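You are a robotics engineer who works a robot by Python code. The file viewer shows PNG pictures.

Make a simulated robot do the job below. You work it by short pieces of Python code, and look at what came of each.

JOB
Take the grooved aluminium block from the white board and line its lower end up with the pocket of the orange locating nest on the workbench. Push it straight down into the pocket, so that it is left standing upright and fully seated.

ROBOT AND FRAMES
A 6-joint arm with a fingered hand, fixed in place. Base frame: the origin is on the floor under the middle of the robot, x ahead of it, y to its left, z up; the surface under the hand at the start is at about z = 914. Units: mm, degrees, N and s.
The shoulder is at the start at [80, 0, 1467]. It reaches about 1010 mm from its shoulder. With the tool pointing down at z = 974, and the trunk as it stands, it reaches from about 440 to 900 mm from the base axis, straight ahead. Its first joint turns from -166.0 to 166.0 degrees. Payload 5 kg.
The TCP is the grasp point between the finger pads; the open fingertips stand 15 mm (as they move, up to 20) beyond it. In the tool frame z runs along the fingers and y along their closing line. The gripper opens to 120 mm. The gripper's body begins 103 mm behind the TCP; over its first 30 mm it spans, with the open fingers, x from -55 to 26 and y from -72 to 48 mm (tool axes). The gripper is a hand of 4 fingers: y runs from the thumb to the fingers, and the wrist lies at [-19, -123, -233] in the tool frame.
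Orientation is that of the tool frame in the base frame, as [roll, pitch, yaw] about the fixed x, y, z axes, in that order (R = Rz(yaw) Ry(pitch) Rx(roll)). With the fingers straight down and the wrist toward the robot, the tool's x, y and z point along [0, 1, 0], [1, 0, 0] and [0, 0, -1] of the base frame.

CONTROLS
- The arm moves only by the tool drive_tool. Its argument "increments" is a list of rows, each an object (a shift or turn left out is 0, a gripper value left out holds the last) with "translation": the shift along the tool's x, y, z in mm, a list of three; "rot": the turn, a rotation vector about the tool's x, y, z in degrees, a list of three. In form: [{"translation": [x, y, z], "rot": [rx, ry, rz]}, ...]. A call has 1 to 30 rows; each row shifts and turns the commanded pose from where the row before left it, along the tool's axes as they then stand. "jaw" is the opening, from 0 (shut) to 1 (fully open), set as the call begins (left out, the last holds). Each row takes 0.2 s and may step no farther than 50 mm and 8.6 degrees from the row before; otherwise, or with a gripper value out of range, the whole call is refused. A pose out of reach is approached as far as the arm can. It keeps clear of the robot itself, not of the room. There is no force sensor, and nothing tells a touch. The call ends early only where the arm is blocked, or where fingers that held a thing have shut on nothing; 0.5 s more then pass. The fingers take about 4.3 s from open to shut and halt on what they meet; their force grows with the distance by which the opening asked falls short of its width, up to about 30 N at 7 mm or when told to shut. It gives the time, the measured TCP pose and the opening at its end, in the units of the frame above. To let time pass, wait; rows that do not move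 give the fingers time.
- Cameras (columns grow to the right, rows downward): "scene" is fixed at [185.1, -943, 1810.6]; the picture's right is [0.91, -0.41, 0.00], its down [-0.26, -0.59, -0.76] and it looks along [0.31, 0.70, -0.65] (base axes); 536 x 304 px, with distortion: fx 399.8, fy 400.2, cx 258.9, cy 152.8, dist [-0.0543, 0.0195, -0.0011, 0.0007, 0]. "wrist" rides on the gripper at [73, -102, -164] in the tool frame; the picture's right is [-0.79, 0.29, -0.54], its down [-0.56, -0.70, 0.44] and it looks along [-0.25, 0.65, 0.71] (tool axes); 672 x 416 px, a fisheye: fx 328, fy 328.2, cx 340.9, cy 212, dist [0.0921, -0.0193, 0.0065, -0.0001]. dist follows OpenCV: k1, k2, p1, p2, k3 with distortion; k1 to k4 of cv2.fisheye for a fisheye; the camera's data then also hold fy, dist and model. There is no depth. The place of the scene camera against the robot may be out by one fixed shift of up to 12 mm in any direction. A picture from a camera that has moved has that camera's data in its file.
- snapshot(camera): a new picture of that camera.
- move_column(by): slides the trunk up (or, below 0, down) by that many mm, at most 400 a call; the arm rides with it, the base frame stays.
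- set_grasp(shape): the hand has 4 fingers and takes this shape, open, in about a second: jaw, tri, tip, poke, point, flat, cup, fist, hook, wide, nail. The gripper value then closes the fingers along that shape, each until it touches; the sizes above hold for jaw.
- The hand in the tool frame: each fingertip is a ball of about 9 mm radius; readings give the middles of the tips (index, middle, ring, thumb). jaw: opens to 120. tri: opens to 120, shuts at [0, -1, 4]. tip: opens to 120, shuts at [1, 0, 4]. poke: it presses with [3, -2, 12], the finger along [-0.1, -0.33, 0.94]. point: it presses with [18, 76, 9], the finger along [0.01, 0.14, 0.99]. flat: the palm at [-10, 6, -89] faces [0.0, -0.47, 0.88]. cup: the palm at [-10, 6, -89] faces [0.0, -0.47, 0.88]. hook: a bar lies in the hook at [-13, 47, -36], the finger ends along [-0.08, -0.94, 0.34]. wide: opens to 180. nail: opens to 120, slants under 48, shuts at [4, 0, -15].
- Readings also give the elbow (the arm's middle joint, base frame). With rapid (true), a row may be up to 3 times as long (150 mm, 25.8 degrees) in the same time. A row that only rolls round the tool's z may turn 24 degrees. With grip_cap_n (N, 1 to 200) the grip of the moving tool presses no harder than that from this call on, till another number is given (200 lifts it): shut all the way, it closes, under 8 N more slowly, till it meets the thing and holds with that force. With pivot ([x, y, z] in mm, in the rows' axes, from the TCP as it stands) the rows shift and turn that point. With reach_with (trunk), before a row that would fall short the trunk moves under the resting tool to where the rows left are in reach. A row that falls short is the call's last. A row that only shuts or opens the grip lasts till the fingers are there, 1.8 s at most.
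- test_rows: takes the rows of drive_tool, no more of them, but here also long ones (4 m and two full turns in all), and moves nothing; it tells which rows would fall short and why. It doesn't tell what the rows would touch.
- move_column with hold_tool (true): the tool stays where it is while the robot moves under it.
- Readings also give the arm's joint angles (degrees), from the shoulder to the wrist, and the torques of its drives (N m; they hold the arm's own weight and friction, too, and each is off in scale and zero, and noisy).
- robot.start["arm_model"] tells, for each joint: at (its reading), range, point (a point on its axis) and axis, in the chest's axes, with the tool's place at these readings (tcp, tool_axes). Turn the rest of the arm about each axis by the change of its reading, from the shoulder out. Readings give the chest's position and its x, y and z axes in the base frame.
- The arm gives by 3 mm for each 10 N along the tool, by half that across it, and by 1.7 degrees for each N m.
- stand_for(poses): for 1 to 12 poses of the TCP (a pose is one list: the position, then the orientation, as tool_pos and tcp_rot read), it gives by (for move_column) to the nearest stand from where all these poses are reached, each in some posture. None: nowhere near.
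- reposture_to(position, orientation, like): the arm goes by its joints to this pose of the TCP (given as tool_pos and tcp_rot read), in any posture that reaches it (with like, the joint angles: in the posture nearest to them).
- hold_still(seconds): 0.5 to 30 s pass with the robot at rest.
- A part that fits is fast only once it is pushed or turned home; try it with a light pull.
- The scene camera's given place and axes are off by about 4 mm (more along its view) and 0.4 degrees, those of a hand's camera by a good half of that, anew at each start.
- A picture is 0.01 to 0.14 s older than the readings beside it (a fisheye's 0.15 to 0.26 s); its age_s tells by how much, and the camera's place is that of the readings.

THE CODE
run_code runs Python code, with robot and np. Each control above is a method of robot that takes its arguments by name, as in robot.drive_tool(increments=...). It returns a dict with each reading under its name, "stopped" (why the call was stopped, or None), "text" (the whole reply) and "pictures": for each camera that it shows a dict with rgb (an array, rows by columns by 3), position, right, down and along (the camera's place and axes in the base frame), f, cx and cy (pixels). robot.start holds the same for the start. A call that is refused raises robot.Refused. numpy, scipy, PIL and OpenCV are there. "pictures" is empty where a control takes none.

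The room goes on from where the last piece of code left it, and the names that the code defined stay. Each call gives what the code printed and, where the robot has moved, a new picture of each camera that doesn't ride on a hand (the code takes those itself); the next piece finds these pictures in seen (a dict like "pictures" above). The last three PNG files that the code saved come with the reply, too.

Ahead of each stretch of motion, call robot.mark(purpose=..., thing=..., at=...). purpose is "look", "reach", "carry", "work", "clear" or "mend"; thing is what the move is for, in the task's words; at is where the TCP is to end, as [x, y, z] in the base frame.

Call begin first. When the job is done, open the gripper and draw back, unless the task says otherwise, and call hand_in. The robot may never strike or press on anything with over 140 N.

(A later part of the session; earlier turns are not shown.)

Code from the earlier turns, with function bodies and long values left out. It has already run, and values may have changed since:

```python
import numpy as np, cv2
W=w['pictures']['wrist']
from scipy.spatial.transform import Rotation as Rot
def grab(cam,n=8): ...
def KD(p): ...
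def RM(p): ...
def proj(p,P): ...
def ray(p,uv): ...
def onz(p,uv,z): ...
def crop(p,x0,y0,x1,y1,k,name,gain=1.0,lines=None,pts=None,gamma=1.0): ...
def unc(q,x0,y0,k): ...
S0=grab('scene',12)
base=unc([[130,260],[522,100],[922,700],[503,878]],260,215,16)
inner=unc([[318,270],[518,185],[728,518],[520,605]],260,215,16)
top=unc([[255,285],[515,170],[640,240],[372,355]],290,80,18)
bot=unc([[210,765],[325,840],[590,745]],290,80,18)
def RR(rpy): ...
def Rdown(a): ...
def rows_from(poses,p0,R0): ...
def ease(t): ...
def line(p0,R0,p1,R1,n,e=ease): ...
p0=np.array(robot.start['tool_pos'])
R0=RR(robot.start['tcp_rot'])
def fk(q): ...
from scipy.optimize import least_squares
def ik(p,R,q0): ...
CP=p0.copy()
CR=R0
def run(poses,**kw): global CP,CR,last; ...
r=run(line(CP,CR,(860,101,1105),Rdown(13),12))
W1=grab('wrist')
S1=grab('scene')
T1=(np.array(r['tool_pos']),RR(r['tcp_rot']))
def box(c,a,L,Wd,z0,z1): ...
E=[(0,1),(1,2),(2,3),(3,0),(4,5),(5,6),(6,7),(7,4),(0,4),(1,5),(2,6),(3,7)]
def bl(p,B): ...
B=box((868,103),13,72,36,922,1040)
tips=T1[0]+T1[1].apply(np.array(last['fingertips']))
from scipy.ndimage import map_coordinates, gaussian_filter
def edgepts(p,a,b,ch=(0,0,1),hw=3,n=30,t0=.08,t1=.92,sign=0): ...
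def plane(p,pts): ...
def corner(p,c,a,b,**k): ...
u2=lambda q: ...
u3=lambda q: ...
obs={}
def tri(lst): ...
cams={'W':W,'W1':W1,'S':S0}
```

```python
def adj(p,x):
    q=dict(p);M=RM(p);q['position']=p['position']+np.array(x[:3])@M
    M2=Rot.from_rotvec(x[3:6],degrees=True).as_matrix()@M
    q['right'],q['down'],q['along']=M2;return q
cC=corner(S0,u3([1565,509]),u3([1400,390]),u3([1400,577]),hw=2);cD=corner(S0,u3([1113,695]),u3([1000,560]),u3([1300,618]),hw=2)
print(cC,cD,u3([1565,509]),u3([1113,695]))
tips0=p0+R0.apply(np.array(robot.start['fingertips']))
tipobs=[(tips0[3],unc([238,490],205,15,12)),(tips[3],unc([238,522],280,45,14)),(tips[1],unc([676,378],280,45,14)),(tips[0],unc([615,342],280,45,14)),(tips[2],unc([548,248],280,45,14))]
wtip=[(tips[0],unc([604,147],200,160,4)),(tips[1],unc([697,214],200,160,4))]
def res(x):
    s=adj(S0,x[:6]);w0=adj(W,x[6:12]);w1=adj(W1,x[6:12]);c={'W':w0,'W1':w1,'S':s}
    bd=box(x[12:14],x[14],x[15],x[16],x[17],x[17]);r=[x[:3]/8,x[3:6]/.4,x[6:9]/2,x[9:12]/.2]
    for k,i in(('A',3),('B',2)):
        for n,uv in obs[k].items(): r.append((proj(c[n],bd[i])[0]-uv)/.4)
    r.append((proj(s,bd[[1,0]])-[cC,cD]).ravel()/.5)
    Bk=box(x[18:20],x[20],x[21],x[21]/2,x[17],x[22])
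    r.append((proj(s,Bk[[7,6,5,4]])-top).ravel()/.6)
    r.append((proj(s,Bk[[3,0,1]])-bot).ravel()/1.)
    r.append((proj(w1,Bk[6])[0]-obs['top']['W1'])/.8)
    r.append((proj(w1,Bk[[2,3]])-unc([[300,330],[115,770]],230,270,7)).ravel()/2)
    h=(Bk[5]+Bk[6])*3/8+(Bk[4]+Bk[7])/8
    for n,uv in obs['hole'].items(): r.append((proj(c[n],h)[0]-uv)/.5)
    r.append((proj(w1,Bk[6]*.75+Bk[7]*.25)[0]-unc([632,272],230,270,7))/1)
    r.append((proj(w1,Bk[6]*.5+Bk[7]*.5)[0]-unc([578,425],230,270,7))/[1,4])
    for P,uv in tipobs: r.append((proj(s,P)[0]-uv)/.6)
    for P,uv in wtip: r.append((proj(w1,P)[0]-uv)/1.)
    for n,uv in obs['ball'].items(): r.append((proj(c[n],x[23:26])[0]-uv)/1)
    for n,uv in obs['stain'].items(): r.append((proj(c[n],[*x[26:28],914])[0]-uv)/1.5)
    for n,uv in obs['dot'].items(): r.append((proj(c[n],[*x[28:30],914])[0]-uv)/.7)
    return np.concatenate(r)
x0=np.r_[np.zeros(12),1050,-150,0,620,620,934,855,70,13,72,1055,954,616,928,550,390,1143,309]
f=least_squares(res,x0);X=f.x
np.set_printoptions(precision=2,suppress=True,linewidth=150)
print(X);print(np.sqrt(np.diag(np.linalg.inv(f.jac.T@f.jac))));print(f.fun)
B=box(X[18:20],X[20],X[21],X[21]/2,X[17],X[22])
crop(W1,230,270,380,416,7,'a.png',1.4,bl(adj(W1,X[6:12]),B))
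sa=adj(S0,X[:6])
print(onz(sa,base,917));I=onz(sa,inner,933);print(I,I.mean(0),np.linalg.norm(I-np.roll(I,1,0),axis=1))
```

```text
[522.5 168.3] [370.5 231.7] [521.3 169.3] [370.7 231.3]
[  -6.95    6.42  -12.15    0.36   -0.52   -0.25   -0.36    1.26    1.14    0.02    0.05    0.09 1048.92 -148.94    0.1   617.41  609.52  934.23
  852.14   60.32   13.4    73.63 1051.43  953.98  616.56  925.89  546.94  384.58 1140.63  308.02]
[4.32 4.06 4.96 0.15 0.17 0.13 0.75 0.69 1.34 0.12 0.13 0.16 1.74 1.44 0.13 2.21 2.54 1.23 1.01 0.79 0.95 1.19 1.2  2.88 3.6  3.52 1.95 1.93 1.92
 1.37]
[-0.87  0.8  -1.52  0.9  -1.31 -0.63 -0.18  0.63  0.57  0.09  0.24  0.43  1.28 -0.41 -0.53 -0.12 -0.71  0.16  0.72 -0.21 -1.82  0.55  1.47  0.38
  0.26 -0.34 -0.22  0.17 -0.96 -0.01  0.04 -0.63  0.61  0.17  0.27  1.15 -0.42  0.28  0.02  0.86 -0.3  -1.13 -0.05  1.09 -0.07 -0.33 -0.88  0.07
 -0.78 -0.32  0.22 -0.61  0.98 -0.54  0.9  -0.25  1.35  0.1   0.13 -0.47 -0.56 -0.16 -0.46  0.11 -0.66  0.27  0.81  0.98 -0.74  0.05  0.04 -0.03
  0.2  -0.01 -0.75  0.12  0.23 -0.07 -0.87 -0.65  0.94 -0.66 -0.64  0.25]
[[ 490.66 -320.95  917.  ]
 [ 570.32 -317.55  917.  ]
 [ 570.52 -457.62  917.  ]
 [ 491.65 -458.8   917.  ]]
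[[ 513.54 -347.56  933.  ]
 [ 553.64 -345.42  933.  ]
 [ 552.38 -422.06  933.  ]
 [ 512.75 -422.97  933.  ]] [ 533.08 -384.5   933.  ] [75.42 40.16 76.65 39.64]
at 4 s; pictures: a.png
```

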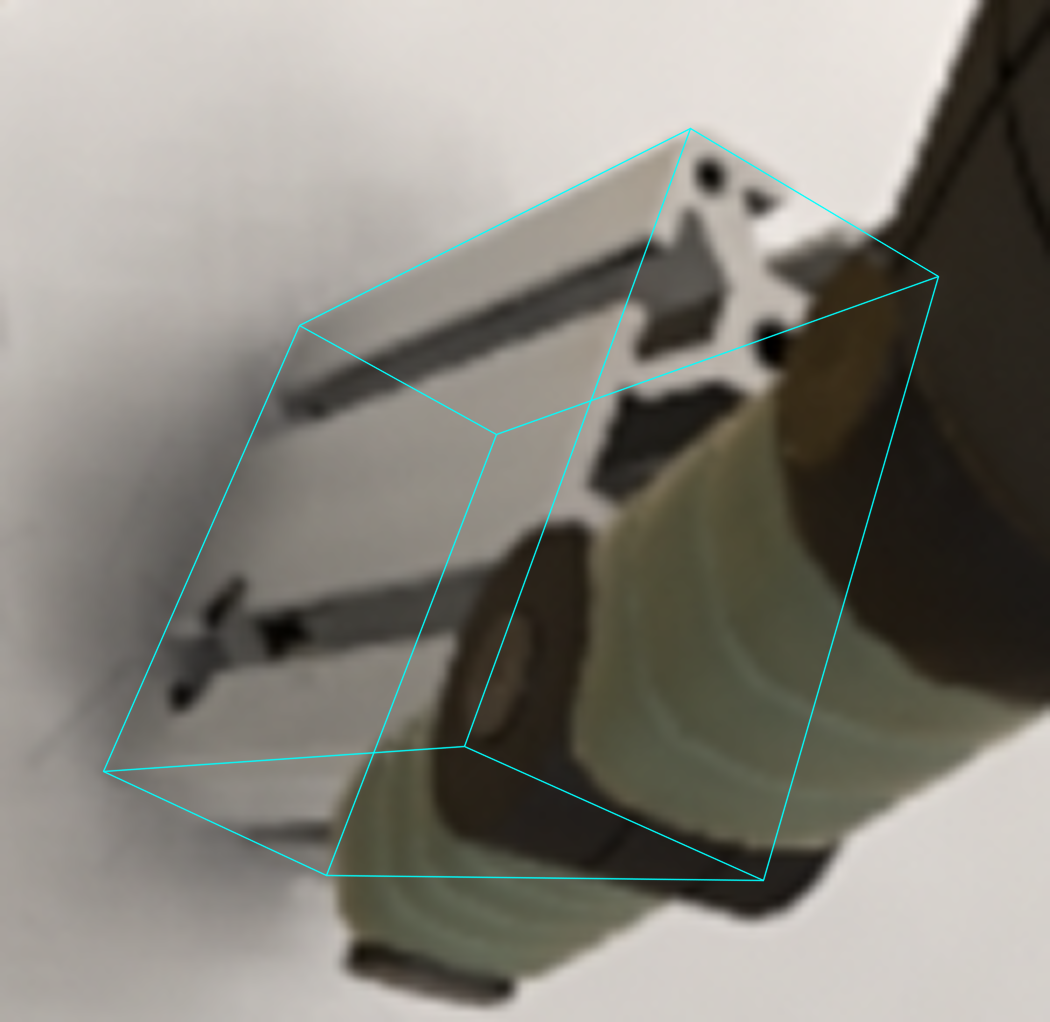

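```python
robot.mark(purpose='reach',thing='grooved aluminium block',at=[852,60,1028])
def bez(P,R0,R1,n,e=ease,er=None):
    P=np.array(P,float);rv=(R0.inv()*R1).as_rotvec();out=[]
    for i in range(1,n+1):
        t=e(i/n);Q=P.copy()
        while len(Q)>1: Q=Q[:-1]*(1-t)+Q[1:]*t
        out.append((Q[0],R0*Rot.from_rotvec(rv*(er(i/n) if er else t))))
    return out
r=run(bez([CP,(852.1,60.3,1095),(852.1,60.3,1066)],CR,Rdown(13.4),6))
W2=grab('wrist');S2=grab('scene');T2=(np.array(r['tool_pos']),RR(r['tcp_rot']))
crop(W2,215,210,385,400,6,'a.png',1.4)
crop(W2,215,210,385,400,6,'b.png',1.4,bl(adj(W2,X[6:12]),B))
```

```text
None time_s: 5.2
tool_pos: [851.6, 60.8, 1066.5]
tcp_rot: [-179.8, -0.2, 103.3]
opening: 118.4
shape: tri
fingertips: [[10.7, 67.9, 3.9], [-10.7, 68.5, 4.4], [-33.5, -8.2, -65.2], [0.1, -69.8, 2.2]]
joint angles: [-1.2, 47.2, 0.0, 63.2, 7.5, -74.5, -11.7]
joint torques: [-1.8, 29.29, 0.45, 8.35, 0.21, 1.07, 0.17]
elbow: [404.9, 7.5, 1217.2]
joints allow a turn about the tool's z of: [80.0, -40.0]
trunk travel left (down, up): [-746.0, 94.0]
chest position: [-0.3, 0.4, 1466.7]
chest axes: [[1.0, 0.0, -0.0002], [0.0, 1.0, -0.0001], [0.0002, 0.0001, 1.0]]
at 5 s; pictures: scene, a.png, b.png
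```

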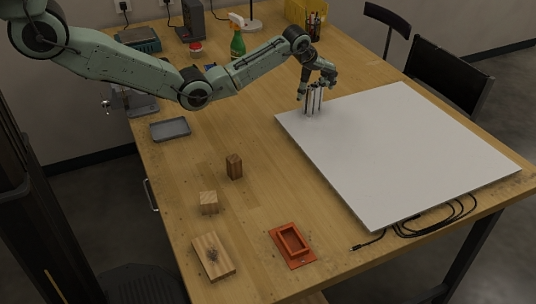

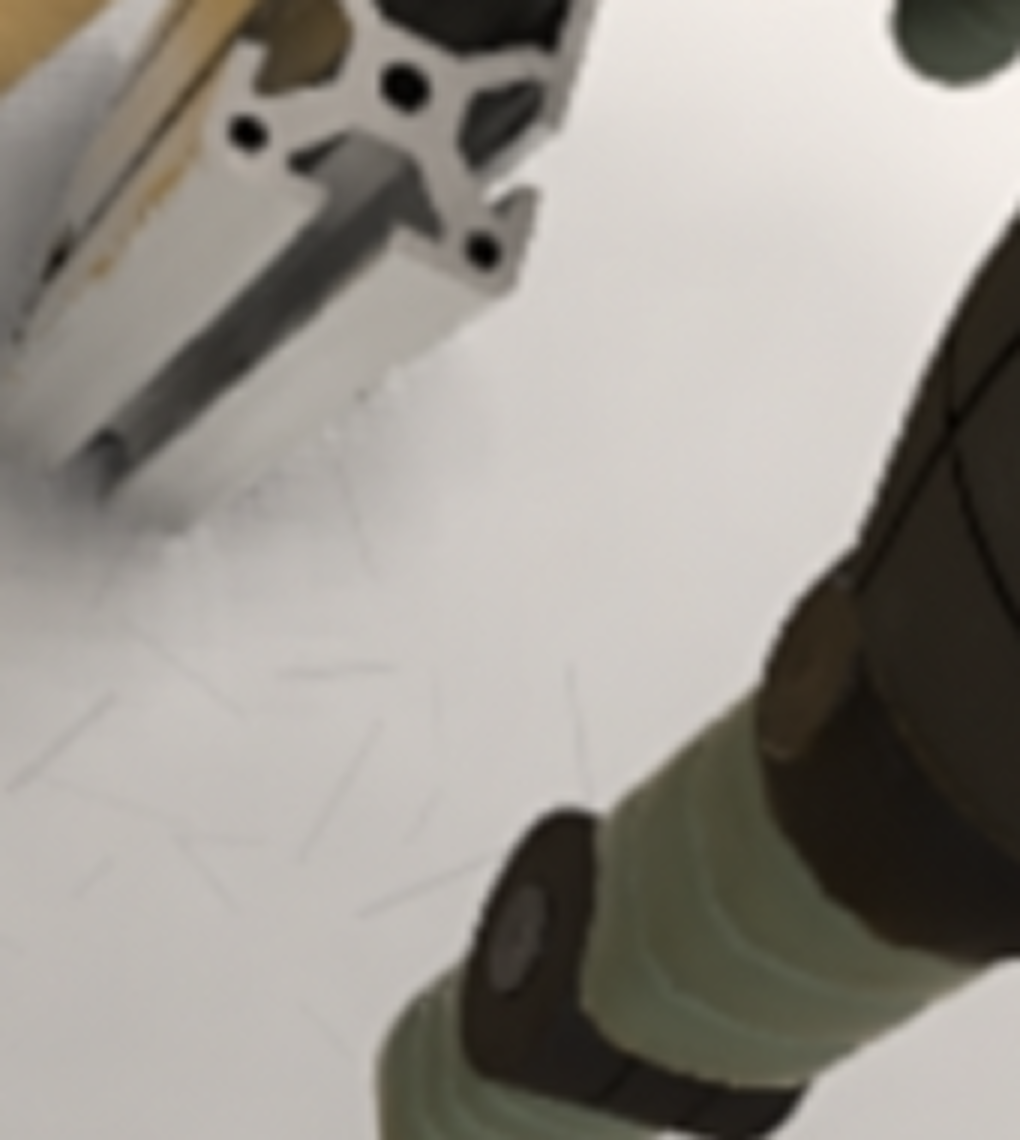

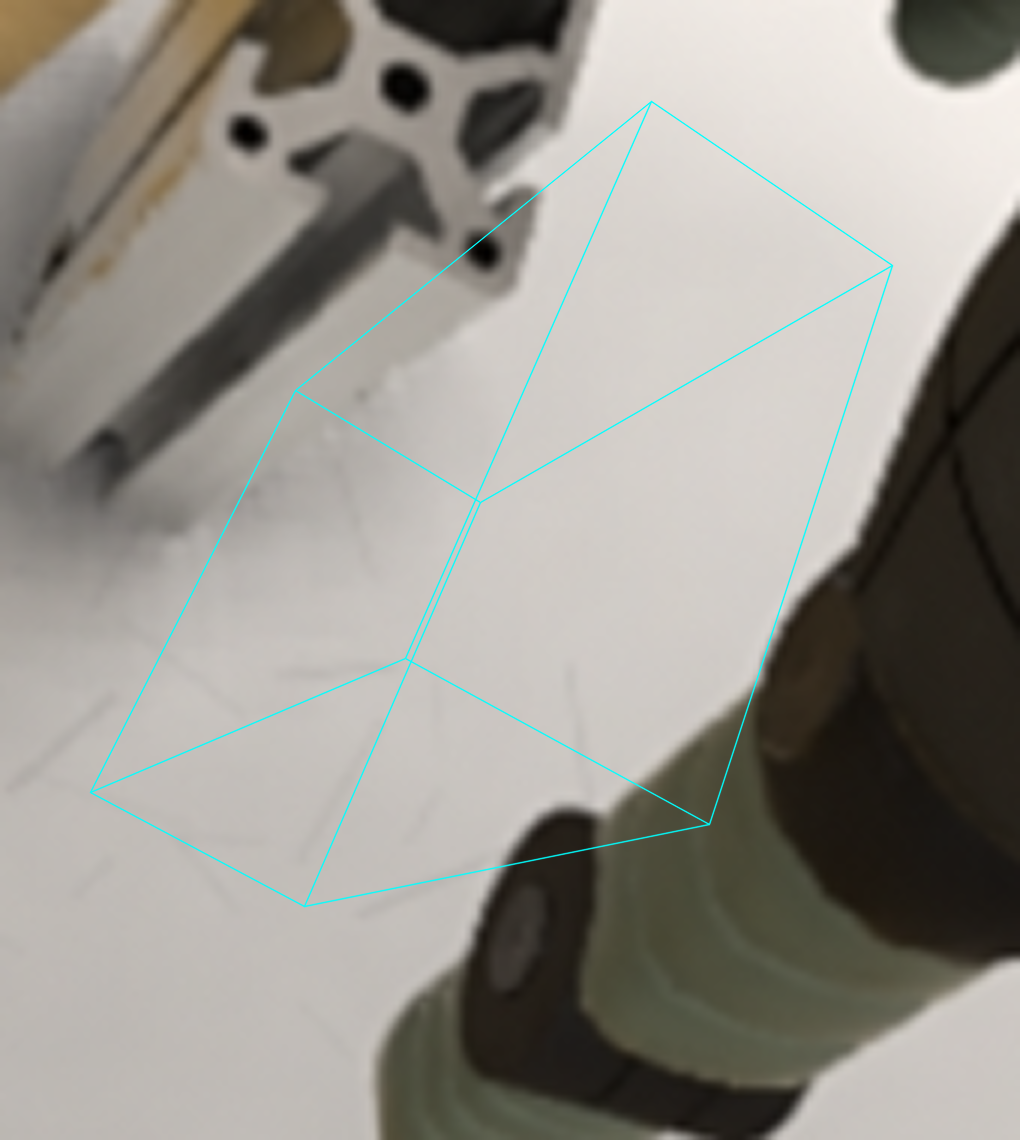

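```python
print({k:v for k,v in W2.items() if k not in('rgb','avg')})
print(T2[1].inv().apply(W2['position']-T2[0]),T2[1].inv().apply(RM(W2)))
bd=box(X[12:14],X[14],X[15],X[16],X[17],X[17])
tips2=T2[0]+T2[1].apply(np.array(last['fingertips']))
crop(W2,0,0,672,416,2,'a.png',1.2,bl(adj(W2,X[6:12]),B),proj(adj(W2,X[6:12]),np.r_[bd[2:4],tips2]))
crop(S2,270,45,350,135,10,'b.png',1.4,bl(sa,B),proj(sa,tips2))
crop(S1,270,45,350,135,10,'c.png',1.4,bl(sa,B),proj(sa,tips))
```

```text
{'position': array([ 736.4,  108. , 1230.2]), 'right': array([ 0.47, -0.7 ,  0.54]), 'down': array([-0.56, -0.71, -0.44]), 'along': array([ 0.69, -0.1 , -0.72]), 'f': 328.0, 'cx': 340.9, 'cy': 212.0, 'fy': 328.2, 'dist': array([ 0.09, -0.02,  0.01, -0.  ]), 'model': 'fisheye', 'age_s': 0.19, 'sd': np.float64(5.934049400764387)}
[  73.01 -101.82 -163.09] [[-0.79  0.29 -0.54]
 [-0.56 -0.7   0.44]
 [-0.25  0.65  0.72]]
at 5 s; pictures: a.png, b.png, c.png
```

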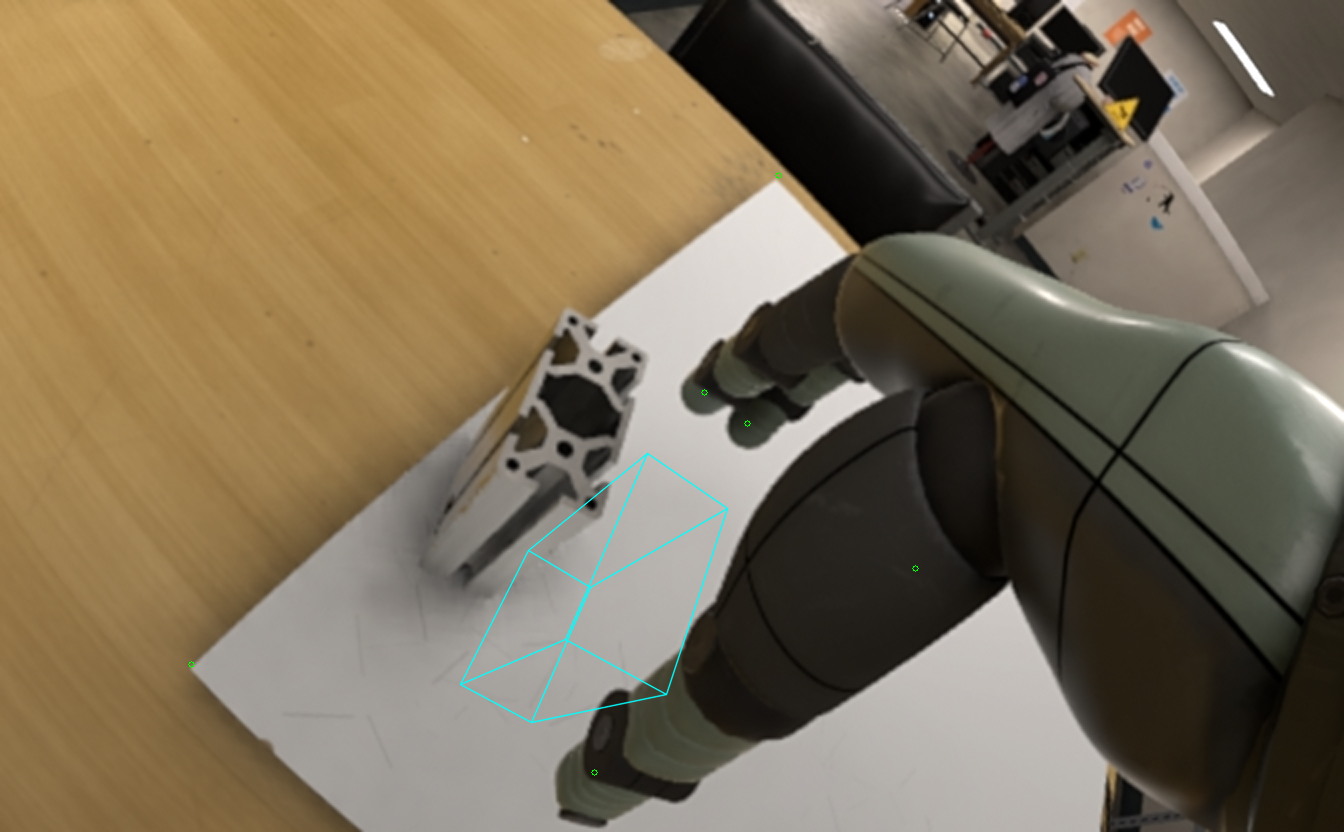

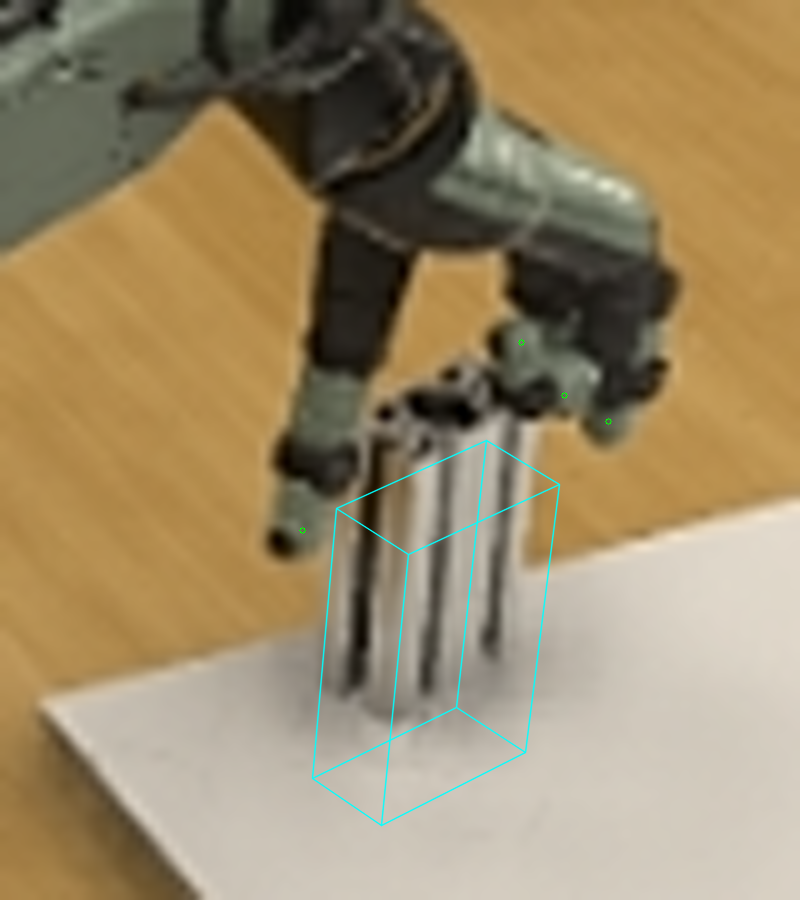

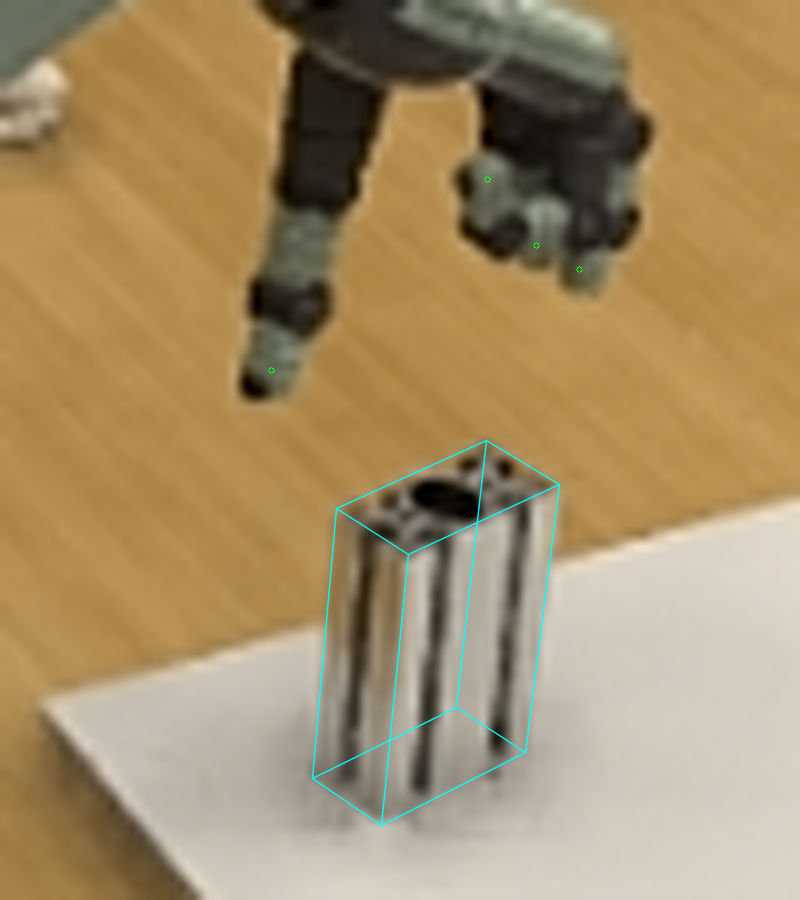

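```python
import time
time.sleep(1)
W3=grab('wrist');S3=grab('scene');print(W3['sd'],W3['position'],np.abs(W3['avg']-W2['avg']).mean())
def blob(p,uv,r=4):
    g=p['avg'].mean(2);uv=np.array(uv,float)
    for _ in range(4):
        yy,xx=np.mgrid[int(uv[1])-r-1:int(uv[1])+r+3,int(uv[0])-r-1:int(uv[0])+r+3]
        v=g[yy,xx];m=np.hypot(xx-uv[0],yy-uv[1])<=r
        wt=np.clip((v[m].min()+v[m].max())/2-v,0,None)*m;uv=np.array([(wt*xx).sum(),(wt*yy).sum()])/wt.sum()
    return uv
hg=[(513,464,4),(591,503,4),(565,449,5),(595,366,5),(572,320,3),(637,357,3)]
H2=np.array([blob(W2,u2(h[:2]),h[2]) for h in hg]);H3=np.array([blob(W3,u2(h[:2]),h[2]) for h in hg]);print(H3-H2)
w3=adj(W3,X[6:12]);P=onz(w3,H3,X[22]);print(P,P.mean(0))
for a,b in((0,4),(1,5),(2,3),(1,0),(5,4)):
    d=P[b]-P[a];print(np.linalg.norm(d),np.degrees(np.arctan2(d[1],d[0])))
d=P[3:].mean(0)-P[:3].mean(0);a3=np.degrees(np.arctan2(d[1],d[0]));c3=P.mean(0)
B3=box(c3,a3,X[21],X[21]/2,X[17],X[22])
crop(W3,195,140,345,310,6,'a.png',1.4,bl(w3,B3),H3)
crop(S3,270,45,350,135,10,'b.png',1.4,bl(sa,B3))
```

```text
4.061685150666604 [ 736.4  108.  1230.2] 3.8807484832875456
[[ 0.   -0.  ]
 [-0.    0.  ]
 [ 0.01  0.01]
 [-0.    0.  ]
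 [-0.   -0.  ]
 [-0.01 -0.  ]]
[[ 842.24  116.34 1051.43]
 [ 852.31   89.92 1051.43]
 [ 860.36  108.24 1051.43]
 [ 895.44  121.72 1051.43]
 [ 903.43  139.89 1051.43]
 [ 913.52  113.84 1051.43]] [ 877.88  114.99 1051.43]
65.56168416895727 21.04855239842727
65.71621271388946 21.34475786956414
37.584721781811815 21.030998191438062
28.27817008919756 110.85922101411082
27.938344987899736 111.17202373804523
at 5 s; pictures: a.png, b.png
```

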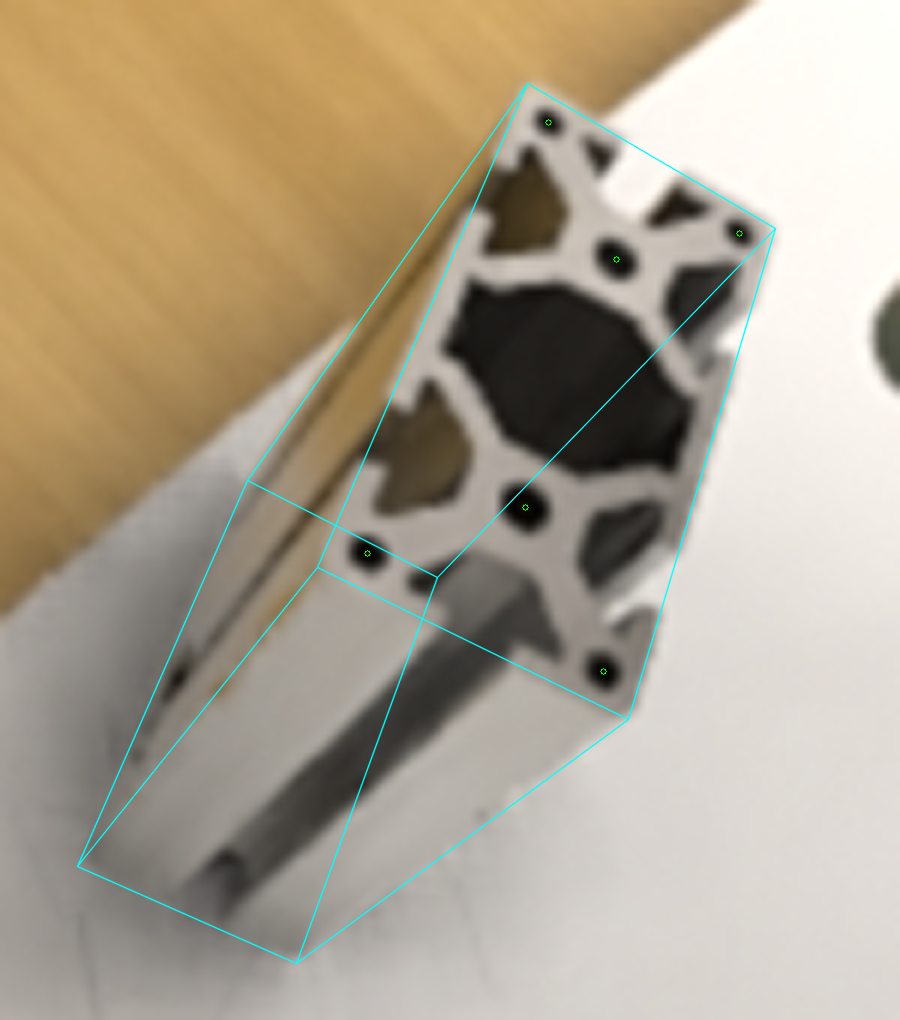

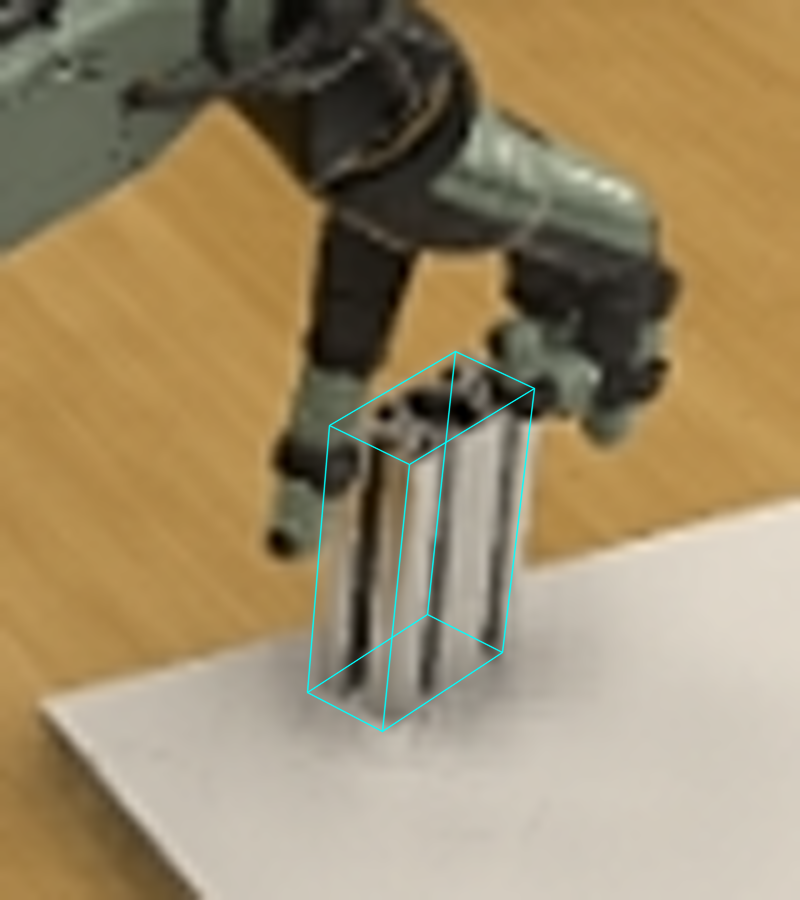

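```python
robot.mark(purpose='reach',thing='grooved aluminium block',at=[879,114,1028])
r=run(bez([CP,(872,72,1080),(879,114,1080),(879,114,1064)],CR,Rdown(21.1),7))
W4=grab('wrist');S4=grab('scene');T4=(np.array(r['tool_pos']),RR(r['tcp_rot']))
w4=adj(W4,X[6:12])
crop(W4,0,0,672,416,2,'a.png',1.2,bl(w4,B3),proj(w4,np.r_[bd[2:4],P]))
crop(W4,215,210,385,400,6,'b.png',1.4,bl(w4,B3),proj(w4,P))
```

```text
None time_s: 7.0
tool_pos: [878.4, 115.1, 1066.8]
tcp_rot: [179.8, -0.1, 110.9]
opening: 118.4
shape: tri
fingertips: [[10.7, 67.9, 3.9], [-10.7, 68.5, 4.4], [-33.5, -8.2, -65.2], [0.1, -69.8, 2.2]]
joint angles: [-4.3, 53.8, 0.0, 49.6, 11.0, -67.7, -17.6]
joint torques: [-1.31, 30.56, 0.43, 8.24, 0.45, 0.97, 0.09]
elbow: [432.3, 22.6, 1259.1]
joints allow a turn about the tool's z of: [70.0, -20.0]
trunk travel left (down, up): [-746.0, 94.0]
chest position: [-0.4, 0.1, 1466.7]
chest axes: [[1.0, 0.0, -0.0001], [0.0, 1.0, 0.0002], [0.0001, -0.0002, 1.0]]
at 7 s; pictures: scene, a.png, b.png
```

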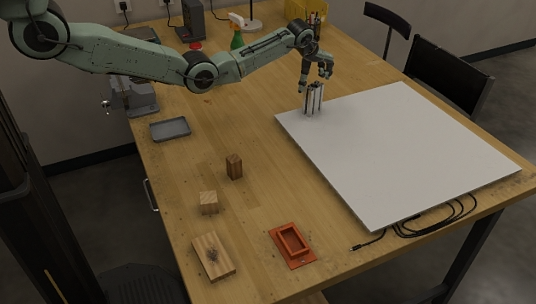

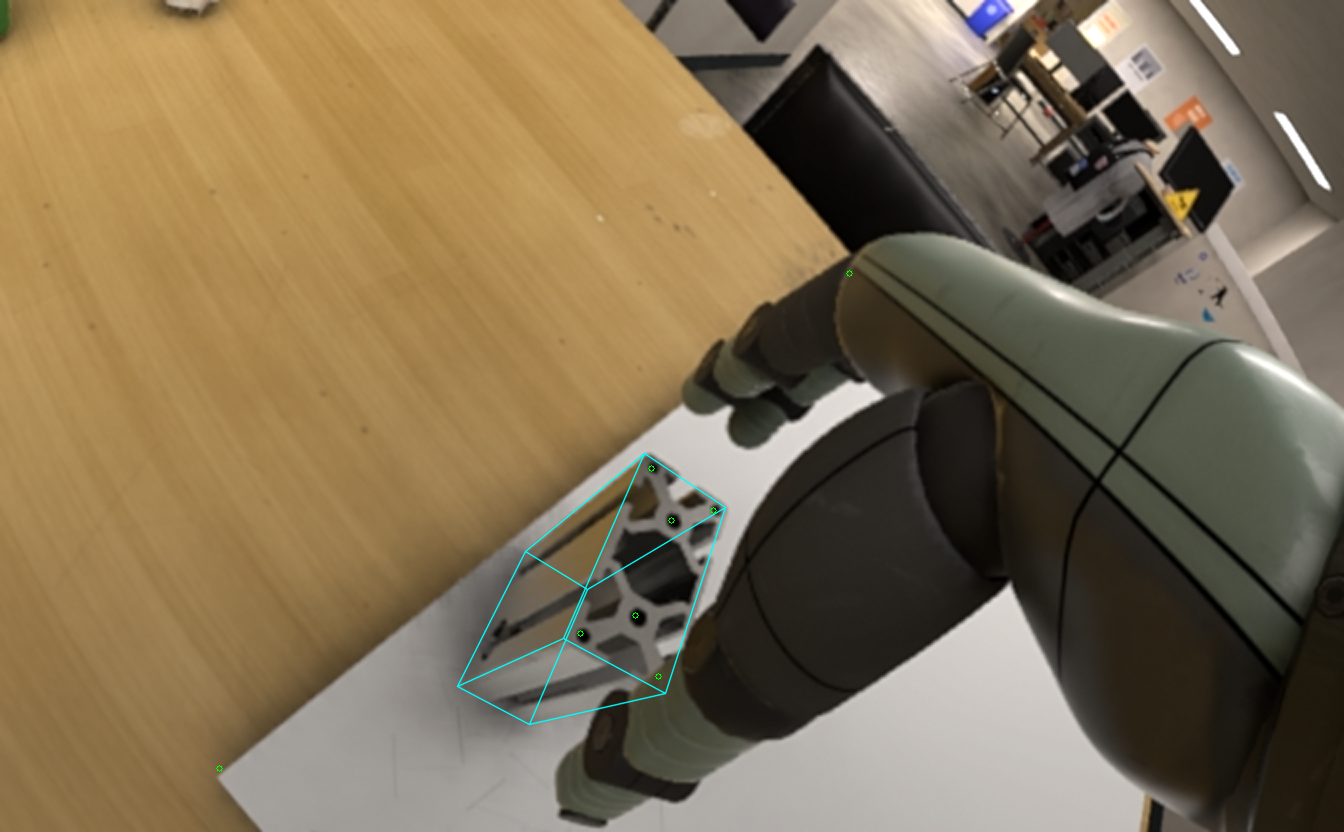

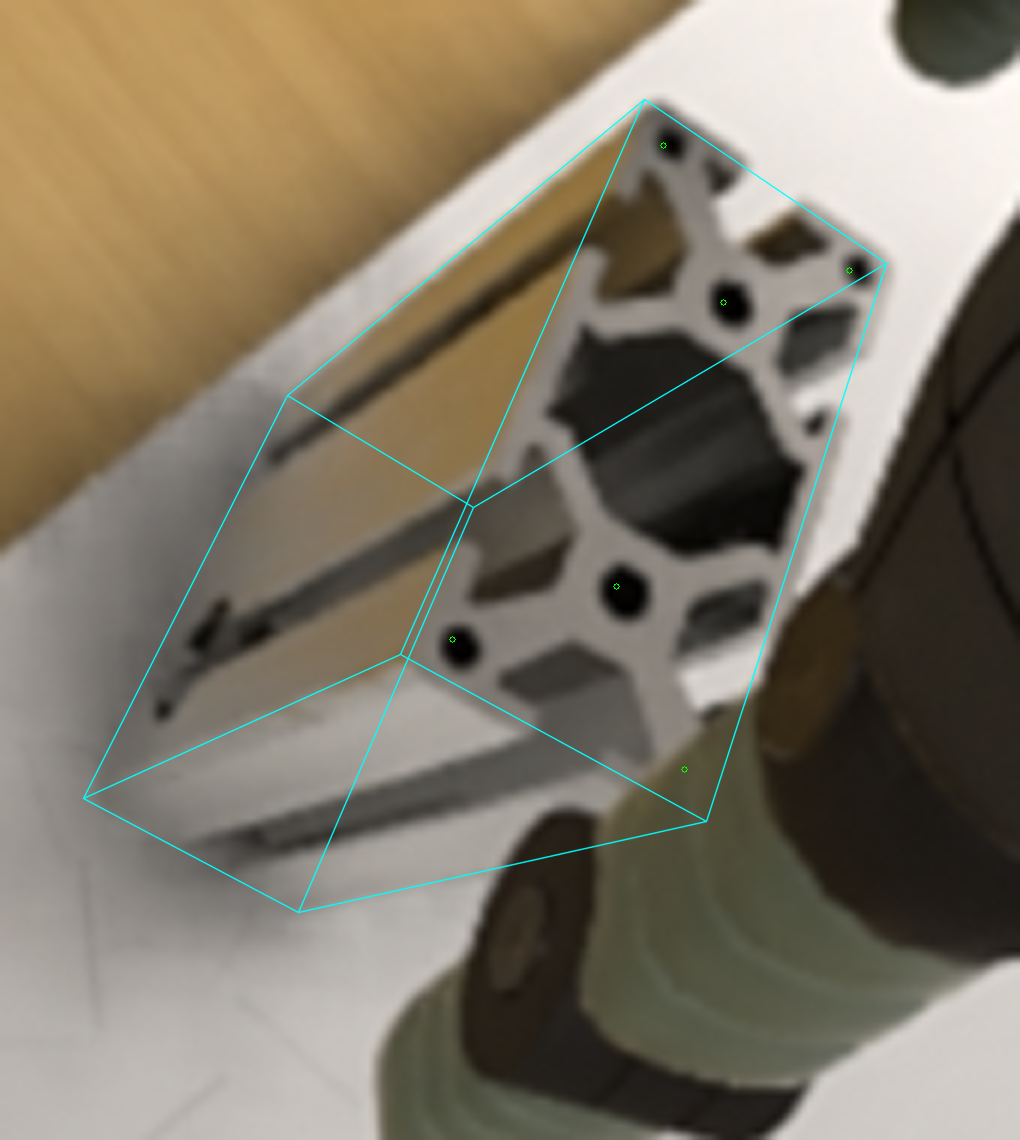

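```python
idx=[0,2,3,4,5];rad={0:5,1:5,2:6,3:5,4:3,5:3}
H4=np.array([blob(W4,proj(w4,P[i])[0]+[1,.5],rad[i]) for i in idx])
for i,h in zip(idx,H4): print(i,tri([(w3,H3[i]),(w4,h)]),tri([(W3,H3[i]),(W4,h)])[0])
obs['A']['W3']=corner(W3,u2([190,668]),u2([380,500]),u2([250,728]));obs['A']['W4']=corner(W4,u2([218,777]),u2([400,628]),u2([255,824]))
obs['B']['W3']=corner(W3,u2([778,180]),u2([680,252]),u2([840,246]))
obs['dot']['W3']=u2([525,139]);obs['dot']['W4']=u2([600,218])
obs['d2']={'W1':u2([335,435]),'W3':u2([310,343]),'W4':u2([364,430])}
obs['d3']={'W1':u2([75,373]),'W3':u2([43,273]),'W4':u2([93,326])}
for k in('d2','d3'):
    for n in obs[k]: obs[k][n]=blob({'W1':W1,'W3':W3,'W4':W4}[n],obs[k][n],3)
cams={'W':W,'W1':W1,'W3':W3,'W4':W4}
for k in('A','B','dot','d2','d3'): print(k,tri([(cams[n],u) for n,u in obs[k].items() if n!='S']))
for Wk,T in((W,(p0,R0)),(W1,T1),(W3,T2),(W4,T4)):
    print(T[1].inv().apply(Wk['position']-T[0]),Rot.from_matrix(T[1].inv().apply(RM(Wk))).as_rotvec(degrees=True))
crop(S4,270,45,350,135,10,'b.png',1.4,bl(sa,B3),proj(sa,T4[0]+T4[1].apply(np.array(last['fingertips']))))
```

```text
0 (array([ 839.91,  116.03, 1055.76]), [array([ 0.37, -0.15]), array([-0.4 ,  0.13])]) [ 840.    116.81 1057.55]
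2 (array([ 857.84,  108.1 , 1055.57]), [array([ 0.47, -0.21]), array([-0.51,  0.18])]) [ 857.91  108.85 1057.34]
3 (array([ 893.91,  121.44, 1053.63]), [array([ 0.45, -0.21]), array([-0.49,  0.18])]) [ 894.02  122.14 1055.41]
4 (array([ 902.9 ,  139.58, 1052.6 ]), [array([ 0.54, -0.26]), array([-0.59,  0.22])]) [ 903.05  140.26 1054.36]
5 (array([ 912.01,  113.62, 1053.62]), [array([ 0.59, -0.3 ]), array([-0.65,  0.26])]) [ 912.11  114.3  1055.38]
A (array([738.9 , 155.66, 935.73]), [array([0.35, 0.75]), array([-0.61,  1.44]), array([ 0.03, -0.27]), array([ 0.92, -2.76])])
B (array([1362.38,  155.92,  932.9 ]), [array([-0.23,  0.04]), array([-0.74,  0.71]), array([ 1.06, -0.76])])
dot (array([1142.07,  309.04,  913.03]), [array([-0.29,  0.07]), array([-1.07,  1.04]), array([ 0.67, -1.42]), array([0.8 , 0.39])])
d2 (array([892.33, 250.03, 905.15]), [array([-1.38,  1.17]), array([ 0.48, -0.12]), array([ 1.15, -1.  ])])
d3 (array([798.41, 371.19, 906.76]), [array([-1.39,  1.41]), array([-0.44, -0.45]), array([ 2.12, -0.77])])
[  74. -103. -164.] [  34.76  -48.06 -140.58]
[  72.67 -101.47 -162.58] [  34.81  -48.34 -140.58]
[  73.01 -101.82 -163.09] [  35.01  -47.79 -140.57]
[  72.32 -103.7  -162.54] [  34.85  -48.14 -140.45]
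at 7 s; pictures: b.png
```

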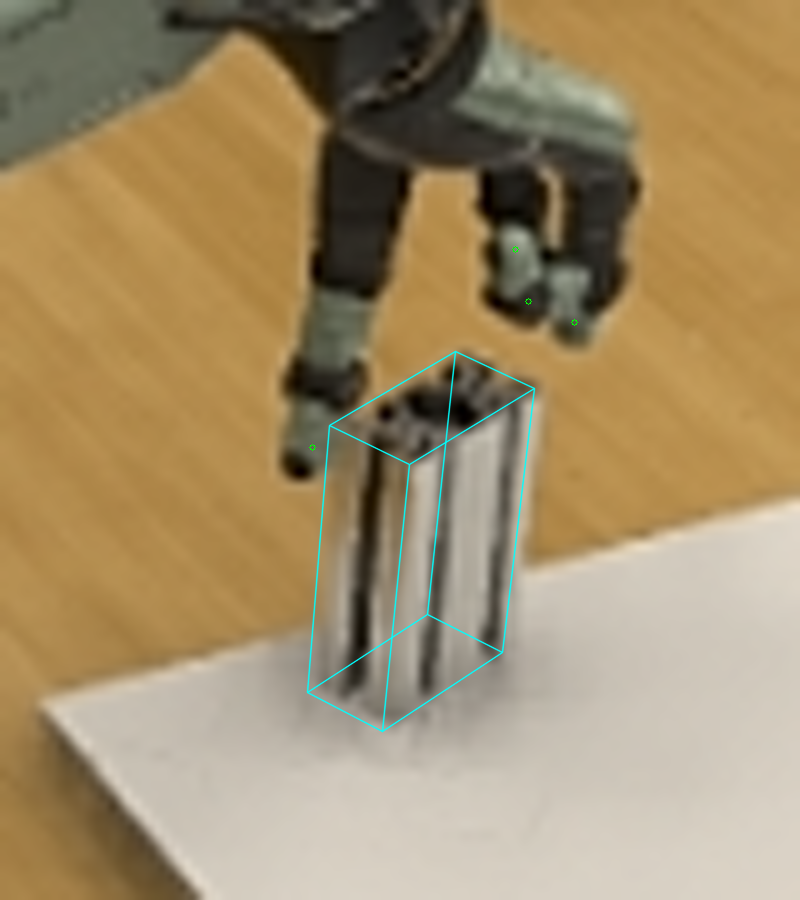

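```python
print(robot.snapshot(camera='wrist')['text'])
r=robot.hold_still(seconds=0.5);print(r['text']);last=r
W5=grab('wrist');S5=grab('scene');T5=(np.array(r['tool_pos']),RR(r['tcp_rot']))
H5=np.array([blob(W5,h,rad[i]) for i,h in zip(idx,H4)]);print(H5-H4,W5['position']-W4['position'])
w5=adj(W5,X[6:12])
for i,h in zip(idx,H5): print(i,tri([(w3,H3[i]),(w5,h)]),tri([(W3,H3[i]),(W5,h)])[0])
obs['A']['W5']=corner(W5,u2([218,777]),u2([400,628]),u2([255,824]));print(obs['A'],proj(w5,bd[3]))
print(T5[1].inv().apply(W5['position']-T5[0]),Rot.from_matrix(T5[1].inv().apply(RM(W5))).as_rotvec(degrees=True))
crop(S5,290,70,340,125,18,'a.png',1.3)
crop(W5,80,350,160,416,10,'b.png',1.2,None,[obs['A']['W5']])
```

```text
taken
time_s: 7.5
tool_pos: [878.3, 115.1, 1066.8]
tcp_rot: [179.7, -0.1, 110.9]
opening: 118.4
shape: tri
fingertips: [[10.7, 67.9, 3.9], [-10.7, 68.5, 4.4], [-33.5, -8.2, -65.2], [0.1, -69.8, 2.2]]
joint angles: [-4.3, 53.8, 0.0, 49.7, 11.0, -67.7, -17.6]
joint torques: [-1.48, 30.52, 0.33, 8.15, 0.41, 0.91, 0.14]
elbow: [432.3, 22.6, 1259.1]
trunk travel left (down, up): [-746.0, 94.0]
chest position: [-0.5, 0.2, 1466.7]
chest axes: [[1.0, 0.0, -0.0001], [0.0, 1.0, 0.0], [0.0001, 0.0, 1.0]]
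[[ 0.8  -1.3 ]
 [ 0.83 -1.14]
 [ 1.16 -1.28]
 [ 1.09 -1.06]
 [ 1.14 -0.93]] [-0.1  0.   0. ]
0 (array([ 841.62,  116.06, 1053.43]), [array([ 0.8 , -0.35]), array([-0.87,  0.3 ])]) [ 841.72  116.83 1055.21]
2 (array([ 859.55,  108.01, 1053.65]), [array([ 0.9 , -0.42]), array([-0.98,  0.36])]) [ 859.63  108.76 1055.41]
3 (array([ 896.34,  121.49, 1051.64]), [array([ 1.04, -0.53]), array([-1.14,  0.46])]) [ 896.46  122.19 1053.39]
4 (array([ 905.01,  139.8 , 1051.01]), [array([ 1.08, -0.55]), array([-1.19,  0.48])]) [ 905.19  140.48 1052.75]
5 (array([ 913.6 ,  113.55, 1052.67]), [array([ 1.12, -0.61]), array([-1.24,  0.53])]) [ 913.72  114.22 1054.42]
{'W': array([325.23, 320.81]), 'W1': array([124.67, 378.34]), 'S': array([273.35, 114.66]), 'W3': array([ 94.4 , 333.62]), 'W4': array([107.71, 387.99]), 'W5': array([107.53, 387.33])} [[109.31 383.85]]
[  72.32 -103.41 -162.72] [  34.8   -48.05 -140.49]
at 7 s; pictures: scene, a.png, b.png
```

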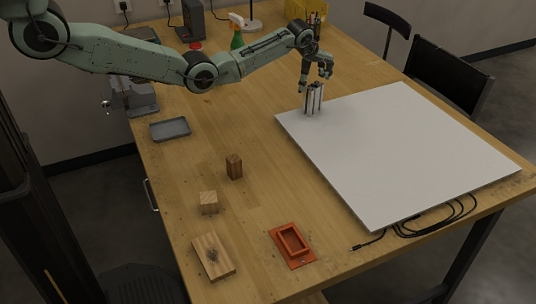

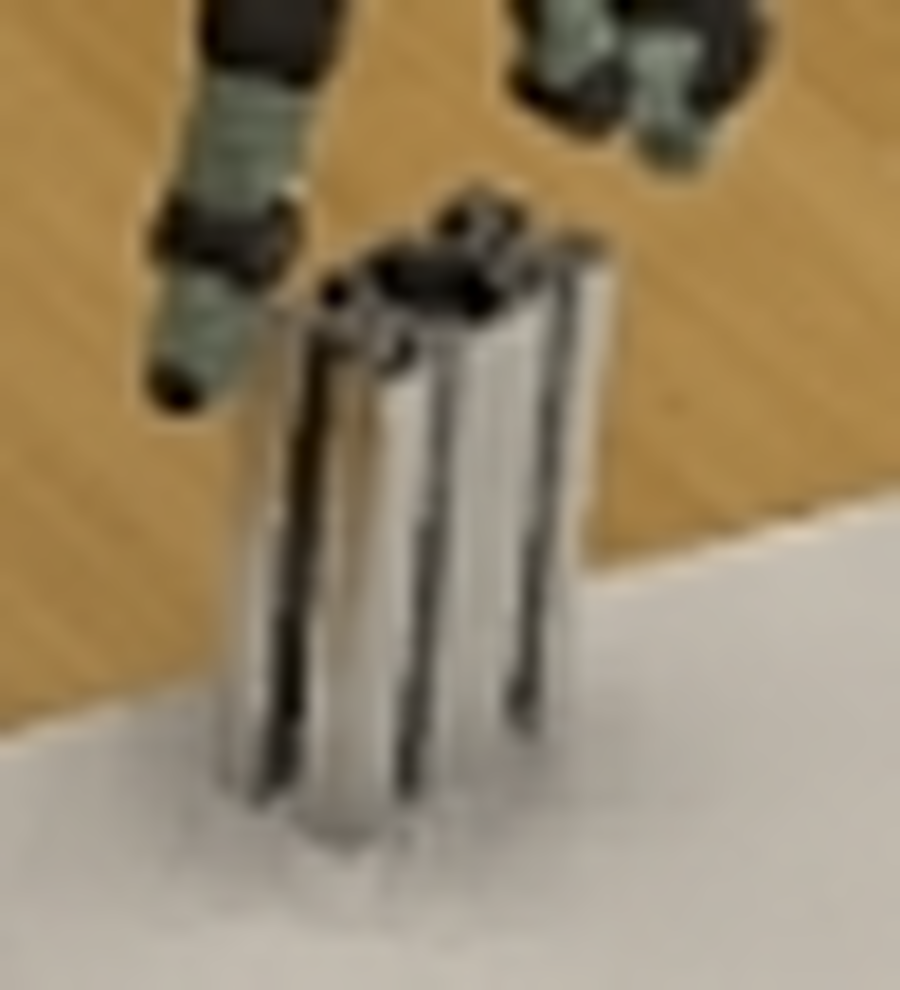

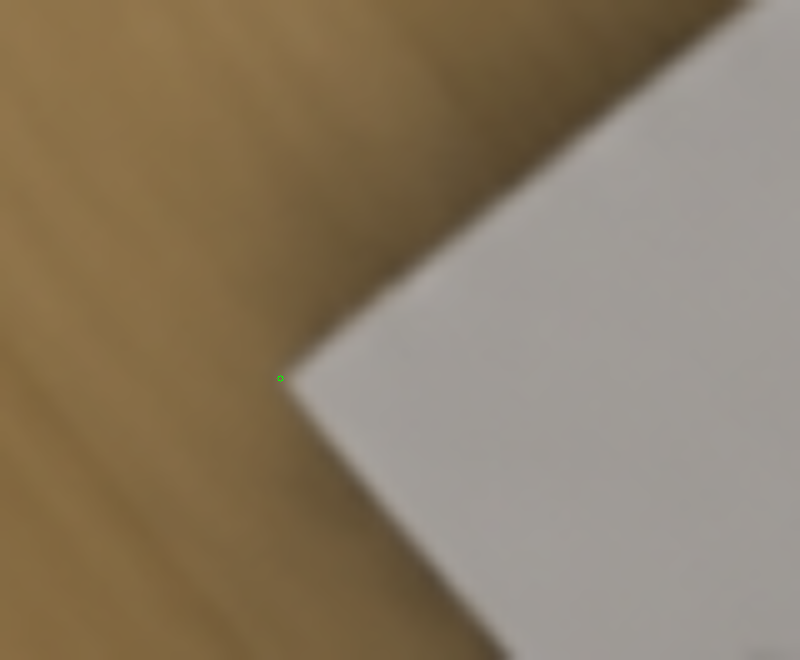

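```python
Mt=Rot.from_rotvec([34.85,-48.06,-140.55],degrees=True).as_matrix()
def toolcam(p):
    q=dict(p);q['position']=np.array([73,-102.4,-163.6]);q['right'],q['down'],q['along']=Mt;return adj(q,X[6:12])
Pt=onz(toolcam(W5),H5,14.5);print(Pt)
ct=(Pt[1]+Pt[2])/2;print(ct,np.degrees(np.arctan2(*(Pt[3]-Pt[0])[:2])))
tgt=CP+CR.apply([ct[0]-.3,ct[1]+.5,0]);tgt[2]=1036;print(tgt)
robot.mark(purpose='reach',thing='grooved aluminium block',at=[float(v) for v in tgt])
ps=line(CP,CR,tgt,CR,5)
r=run(ps+[ps[-1]],jaw=0.74)
W6=grab('wrist');S6=grab('scene');T6=(np.array(r['tool_pos']),RR(r['tcp_rot']))
crop(W6,215,180,435,400,5,'a.png',1.4)
crop(S6,285,60,345,125,15,'b.png',1.4)
```

```text
[[ 13.4  -31.69  14.5 ]
 [ -0.88 -17.45  14.5 ]
 [ -0.7   20.99  14.5 ]
 [ 13.55  35.19  14.5 ]
 [-14.93  35.25  14.5 ]]
[-0.79  1.77 14.5 ] 0.12710382031918993
[ 881.51  113.8  1036.  ]
None time_s: 9.1
tool_pos: [879.1, 115.2, 1037.6]
tcp_rot: [179.8, -0.1, 110.9]
opening: 87.8
shape: tri
fingertips: [[10.7, 52.9, 5.4], [-11.2, 52.6, 4.6], [-33.5, -8.2, -65.2], [0.7, -53.6, 4.4]]
joint angles: [-4.3, 53.7, 0.0, 45.0, 11.4, -63.1, -18.6]
joint torques: [-1.55, 30.94, 0.46, 8.3, 0.37, 0.99, 0.14]
elbow: [428.8, 27.9, 1259.6]
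joints allow a turn about the tool's z of: [60.0, -20.0]
trunk travel left (down, up): [-746.0, 94.0]
chest position: [-0.5, 0.3, 1466.7]
chest axes: [[1.0, 0.0, -0.0001], [0.0, 1.0, 0.0], [0.0001, 0.0, 1.0]]
at 9 s; pictures: scene, a.png, b.png
```

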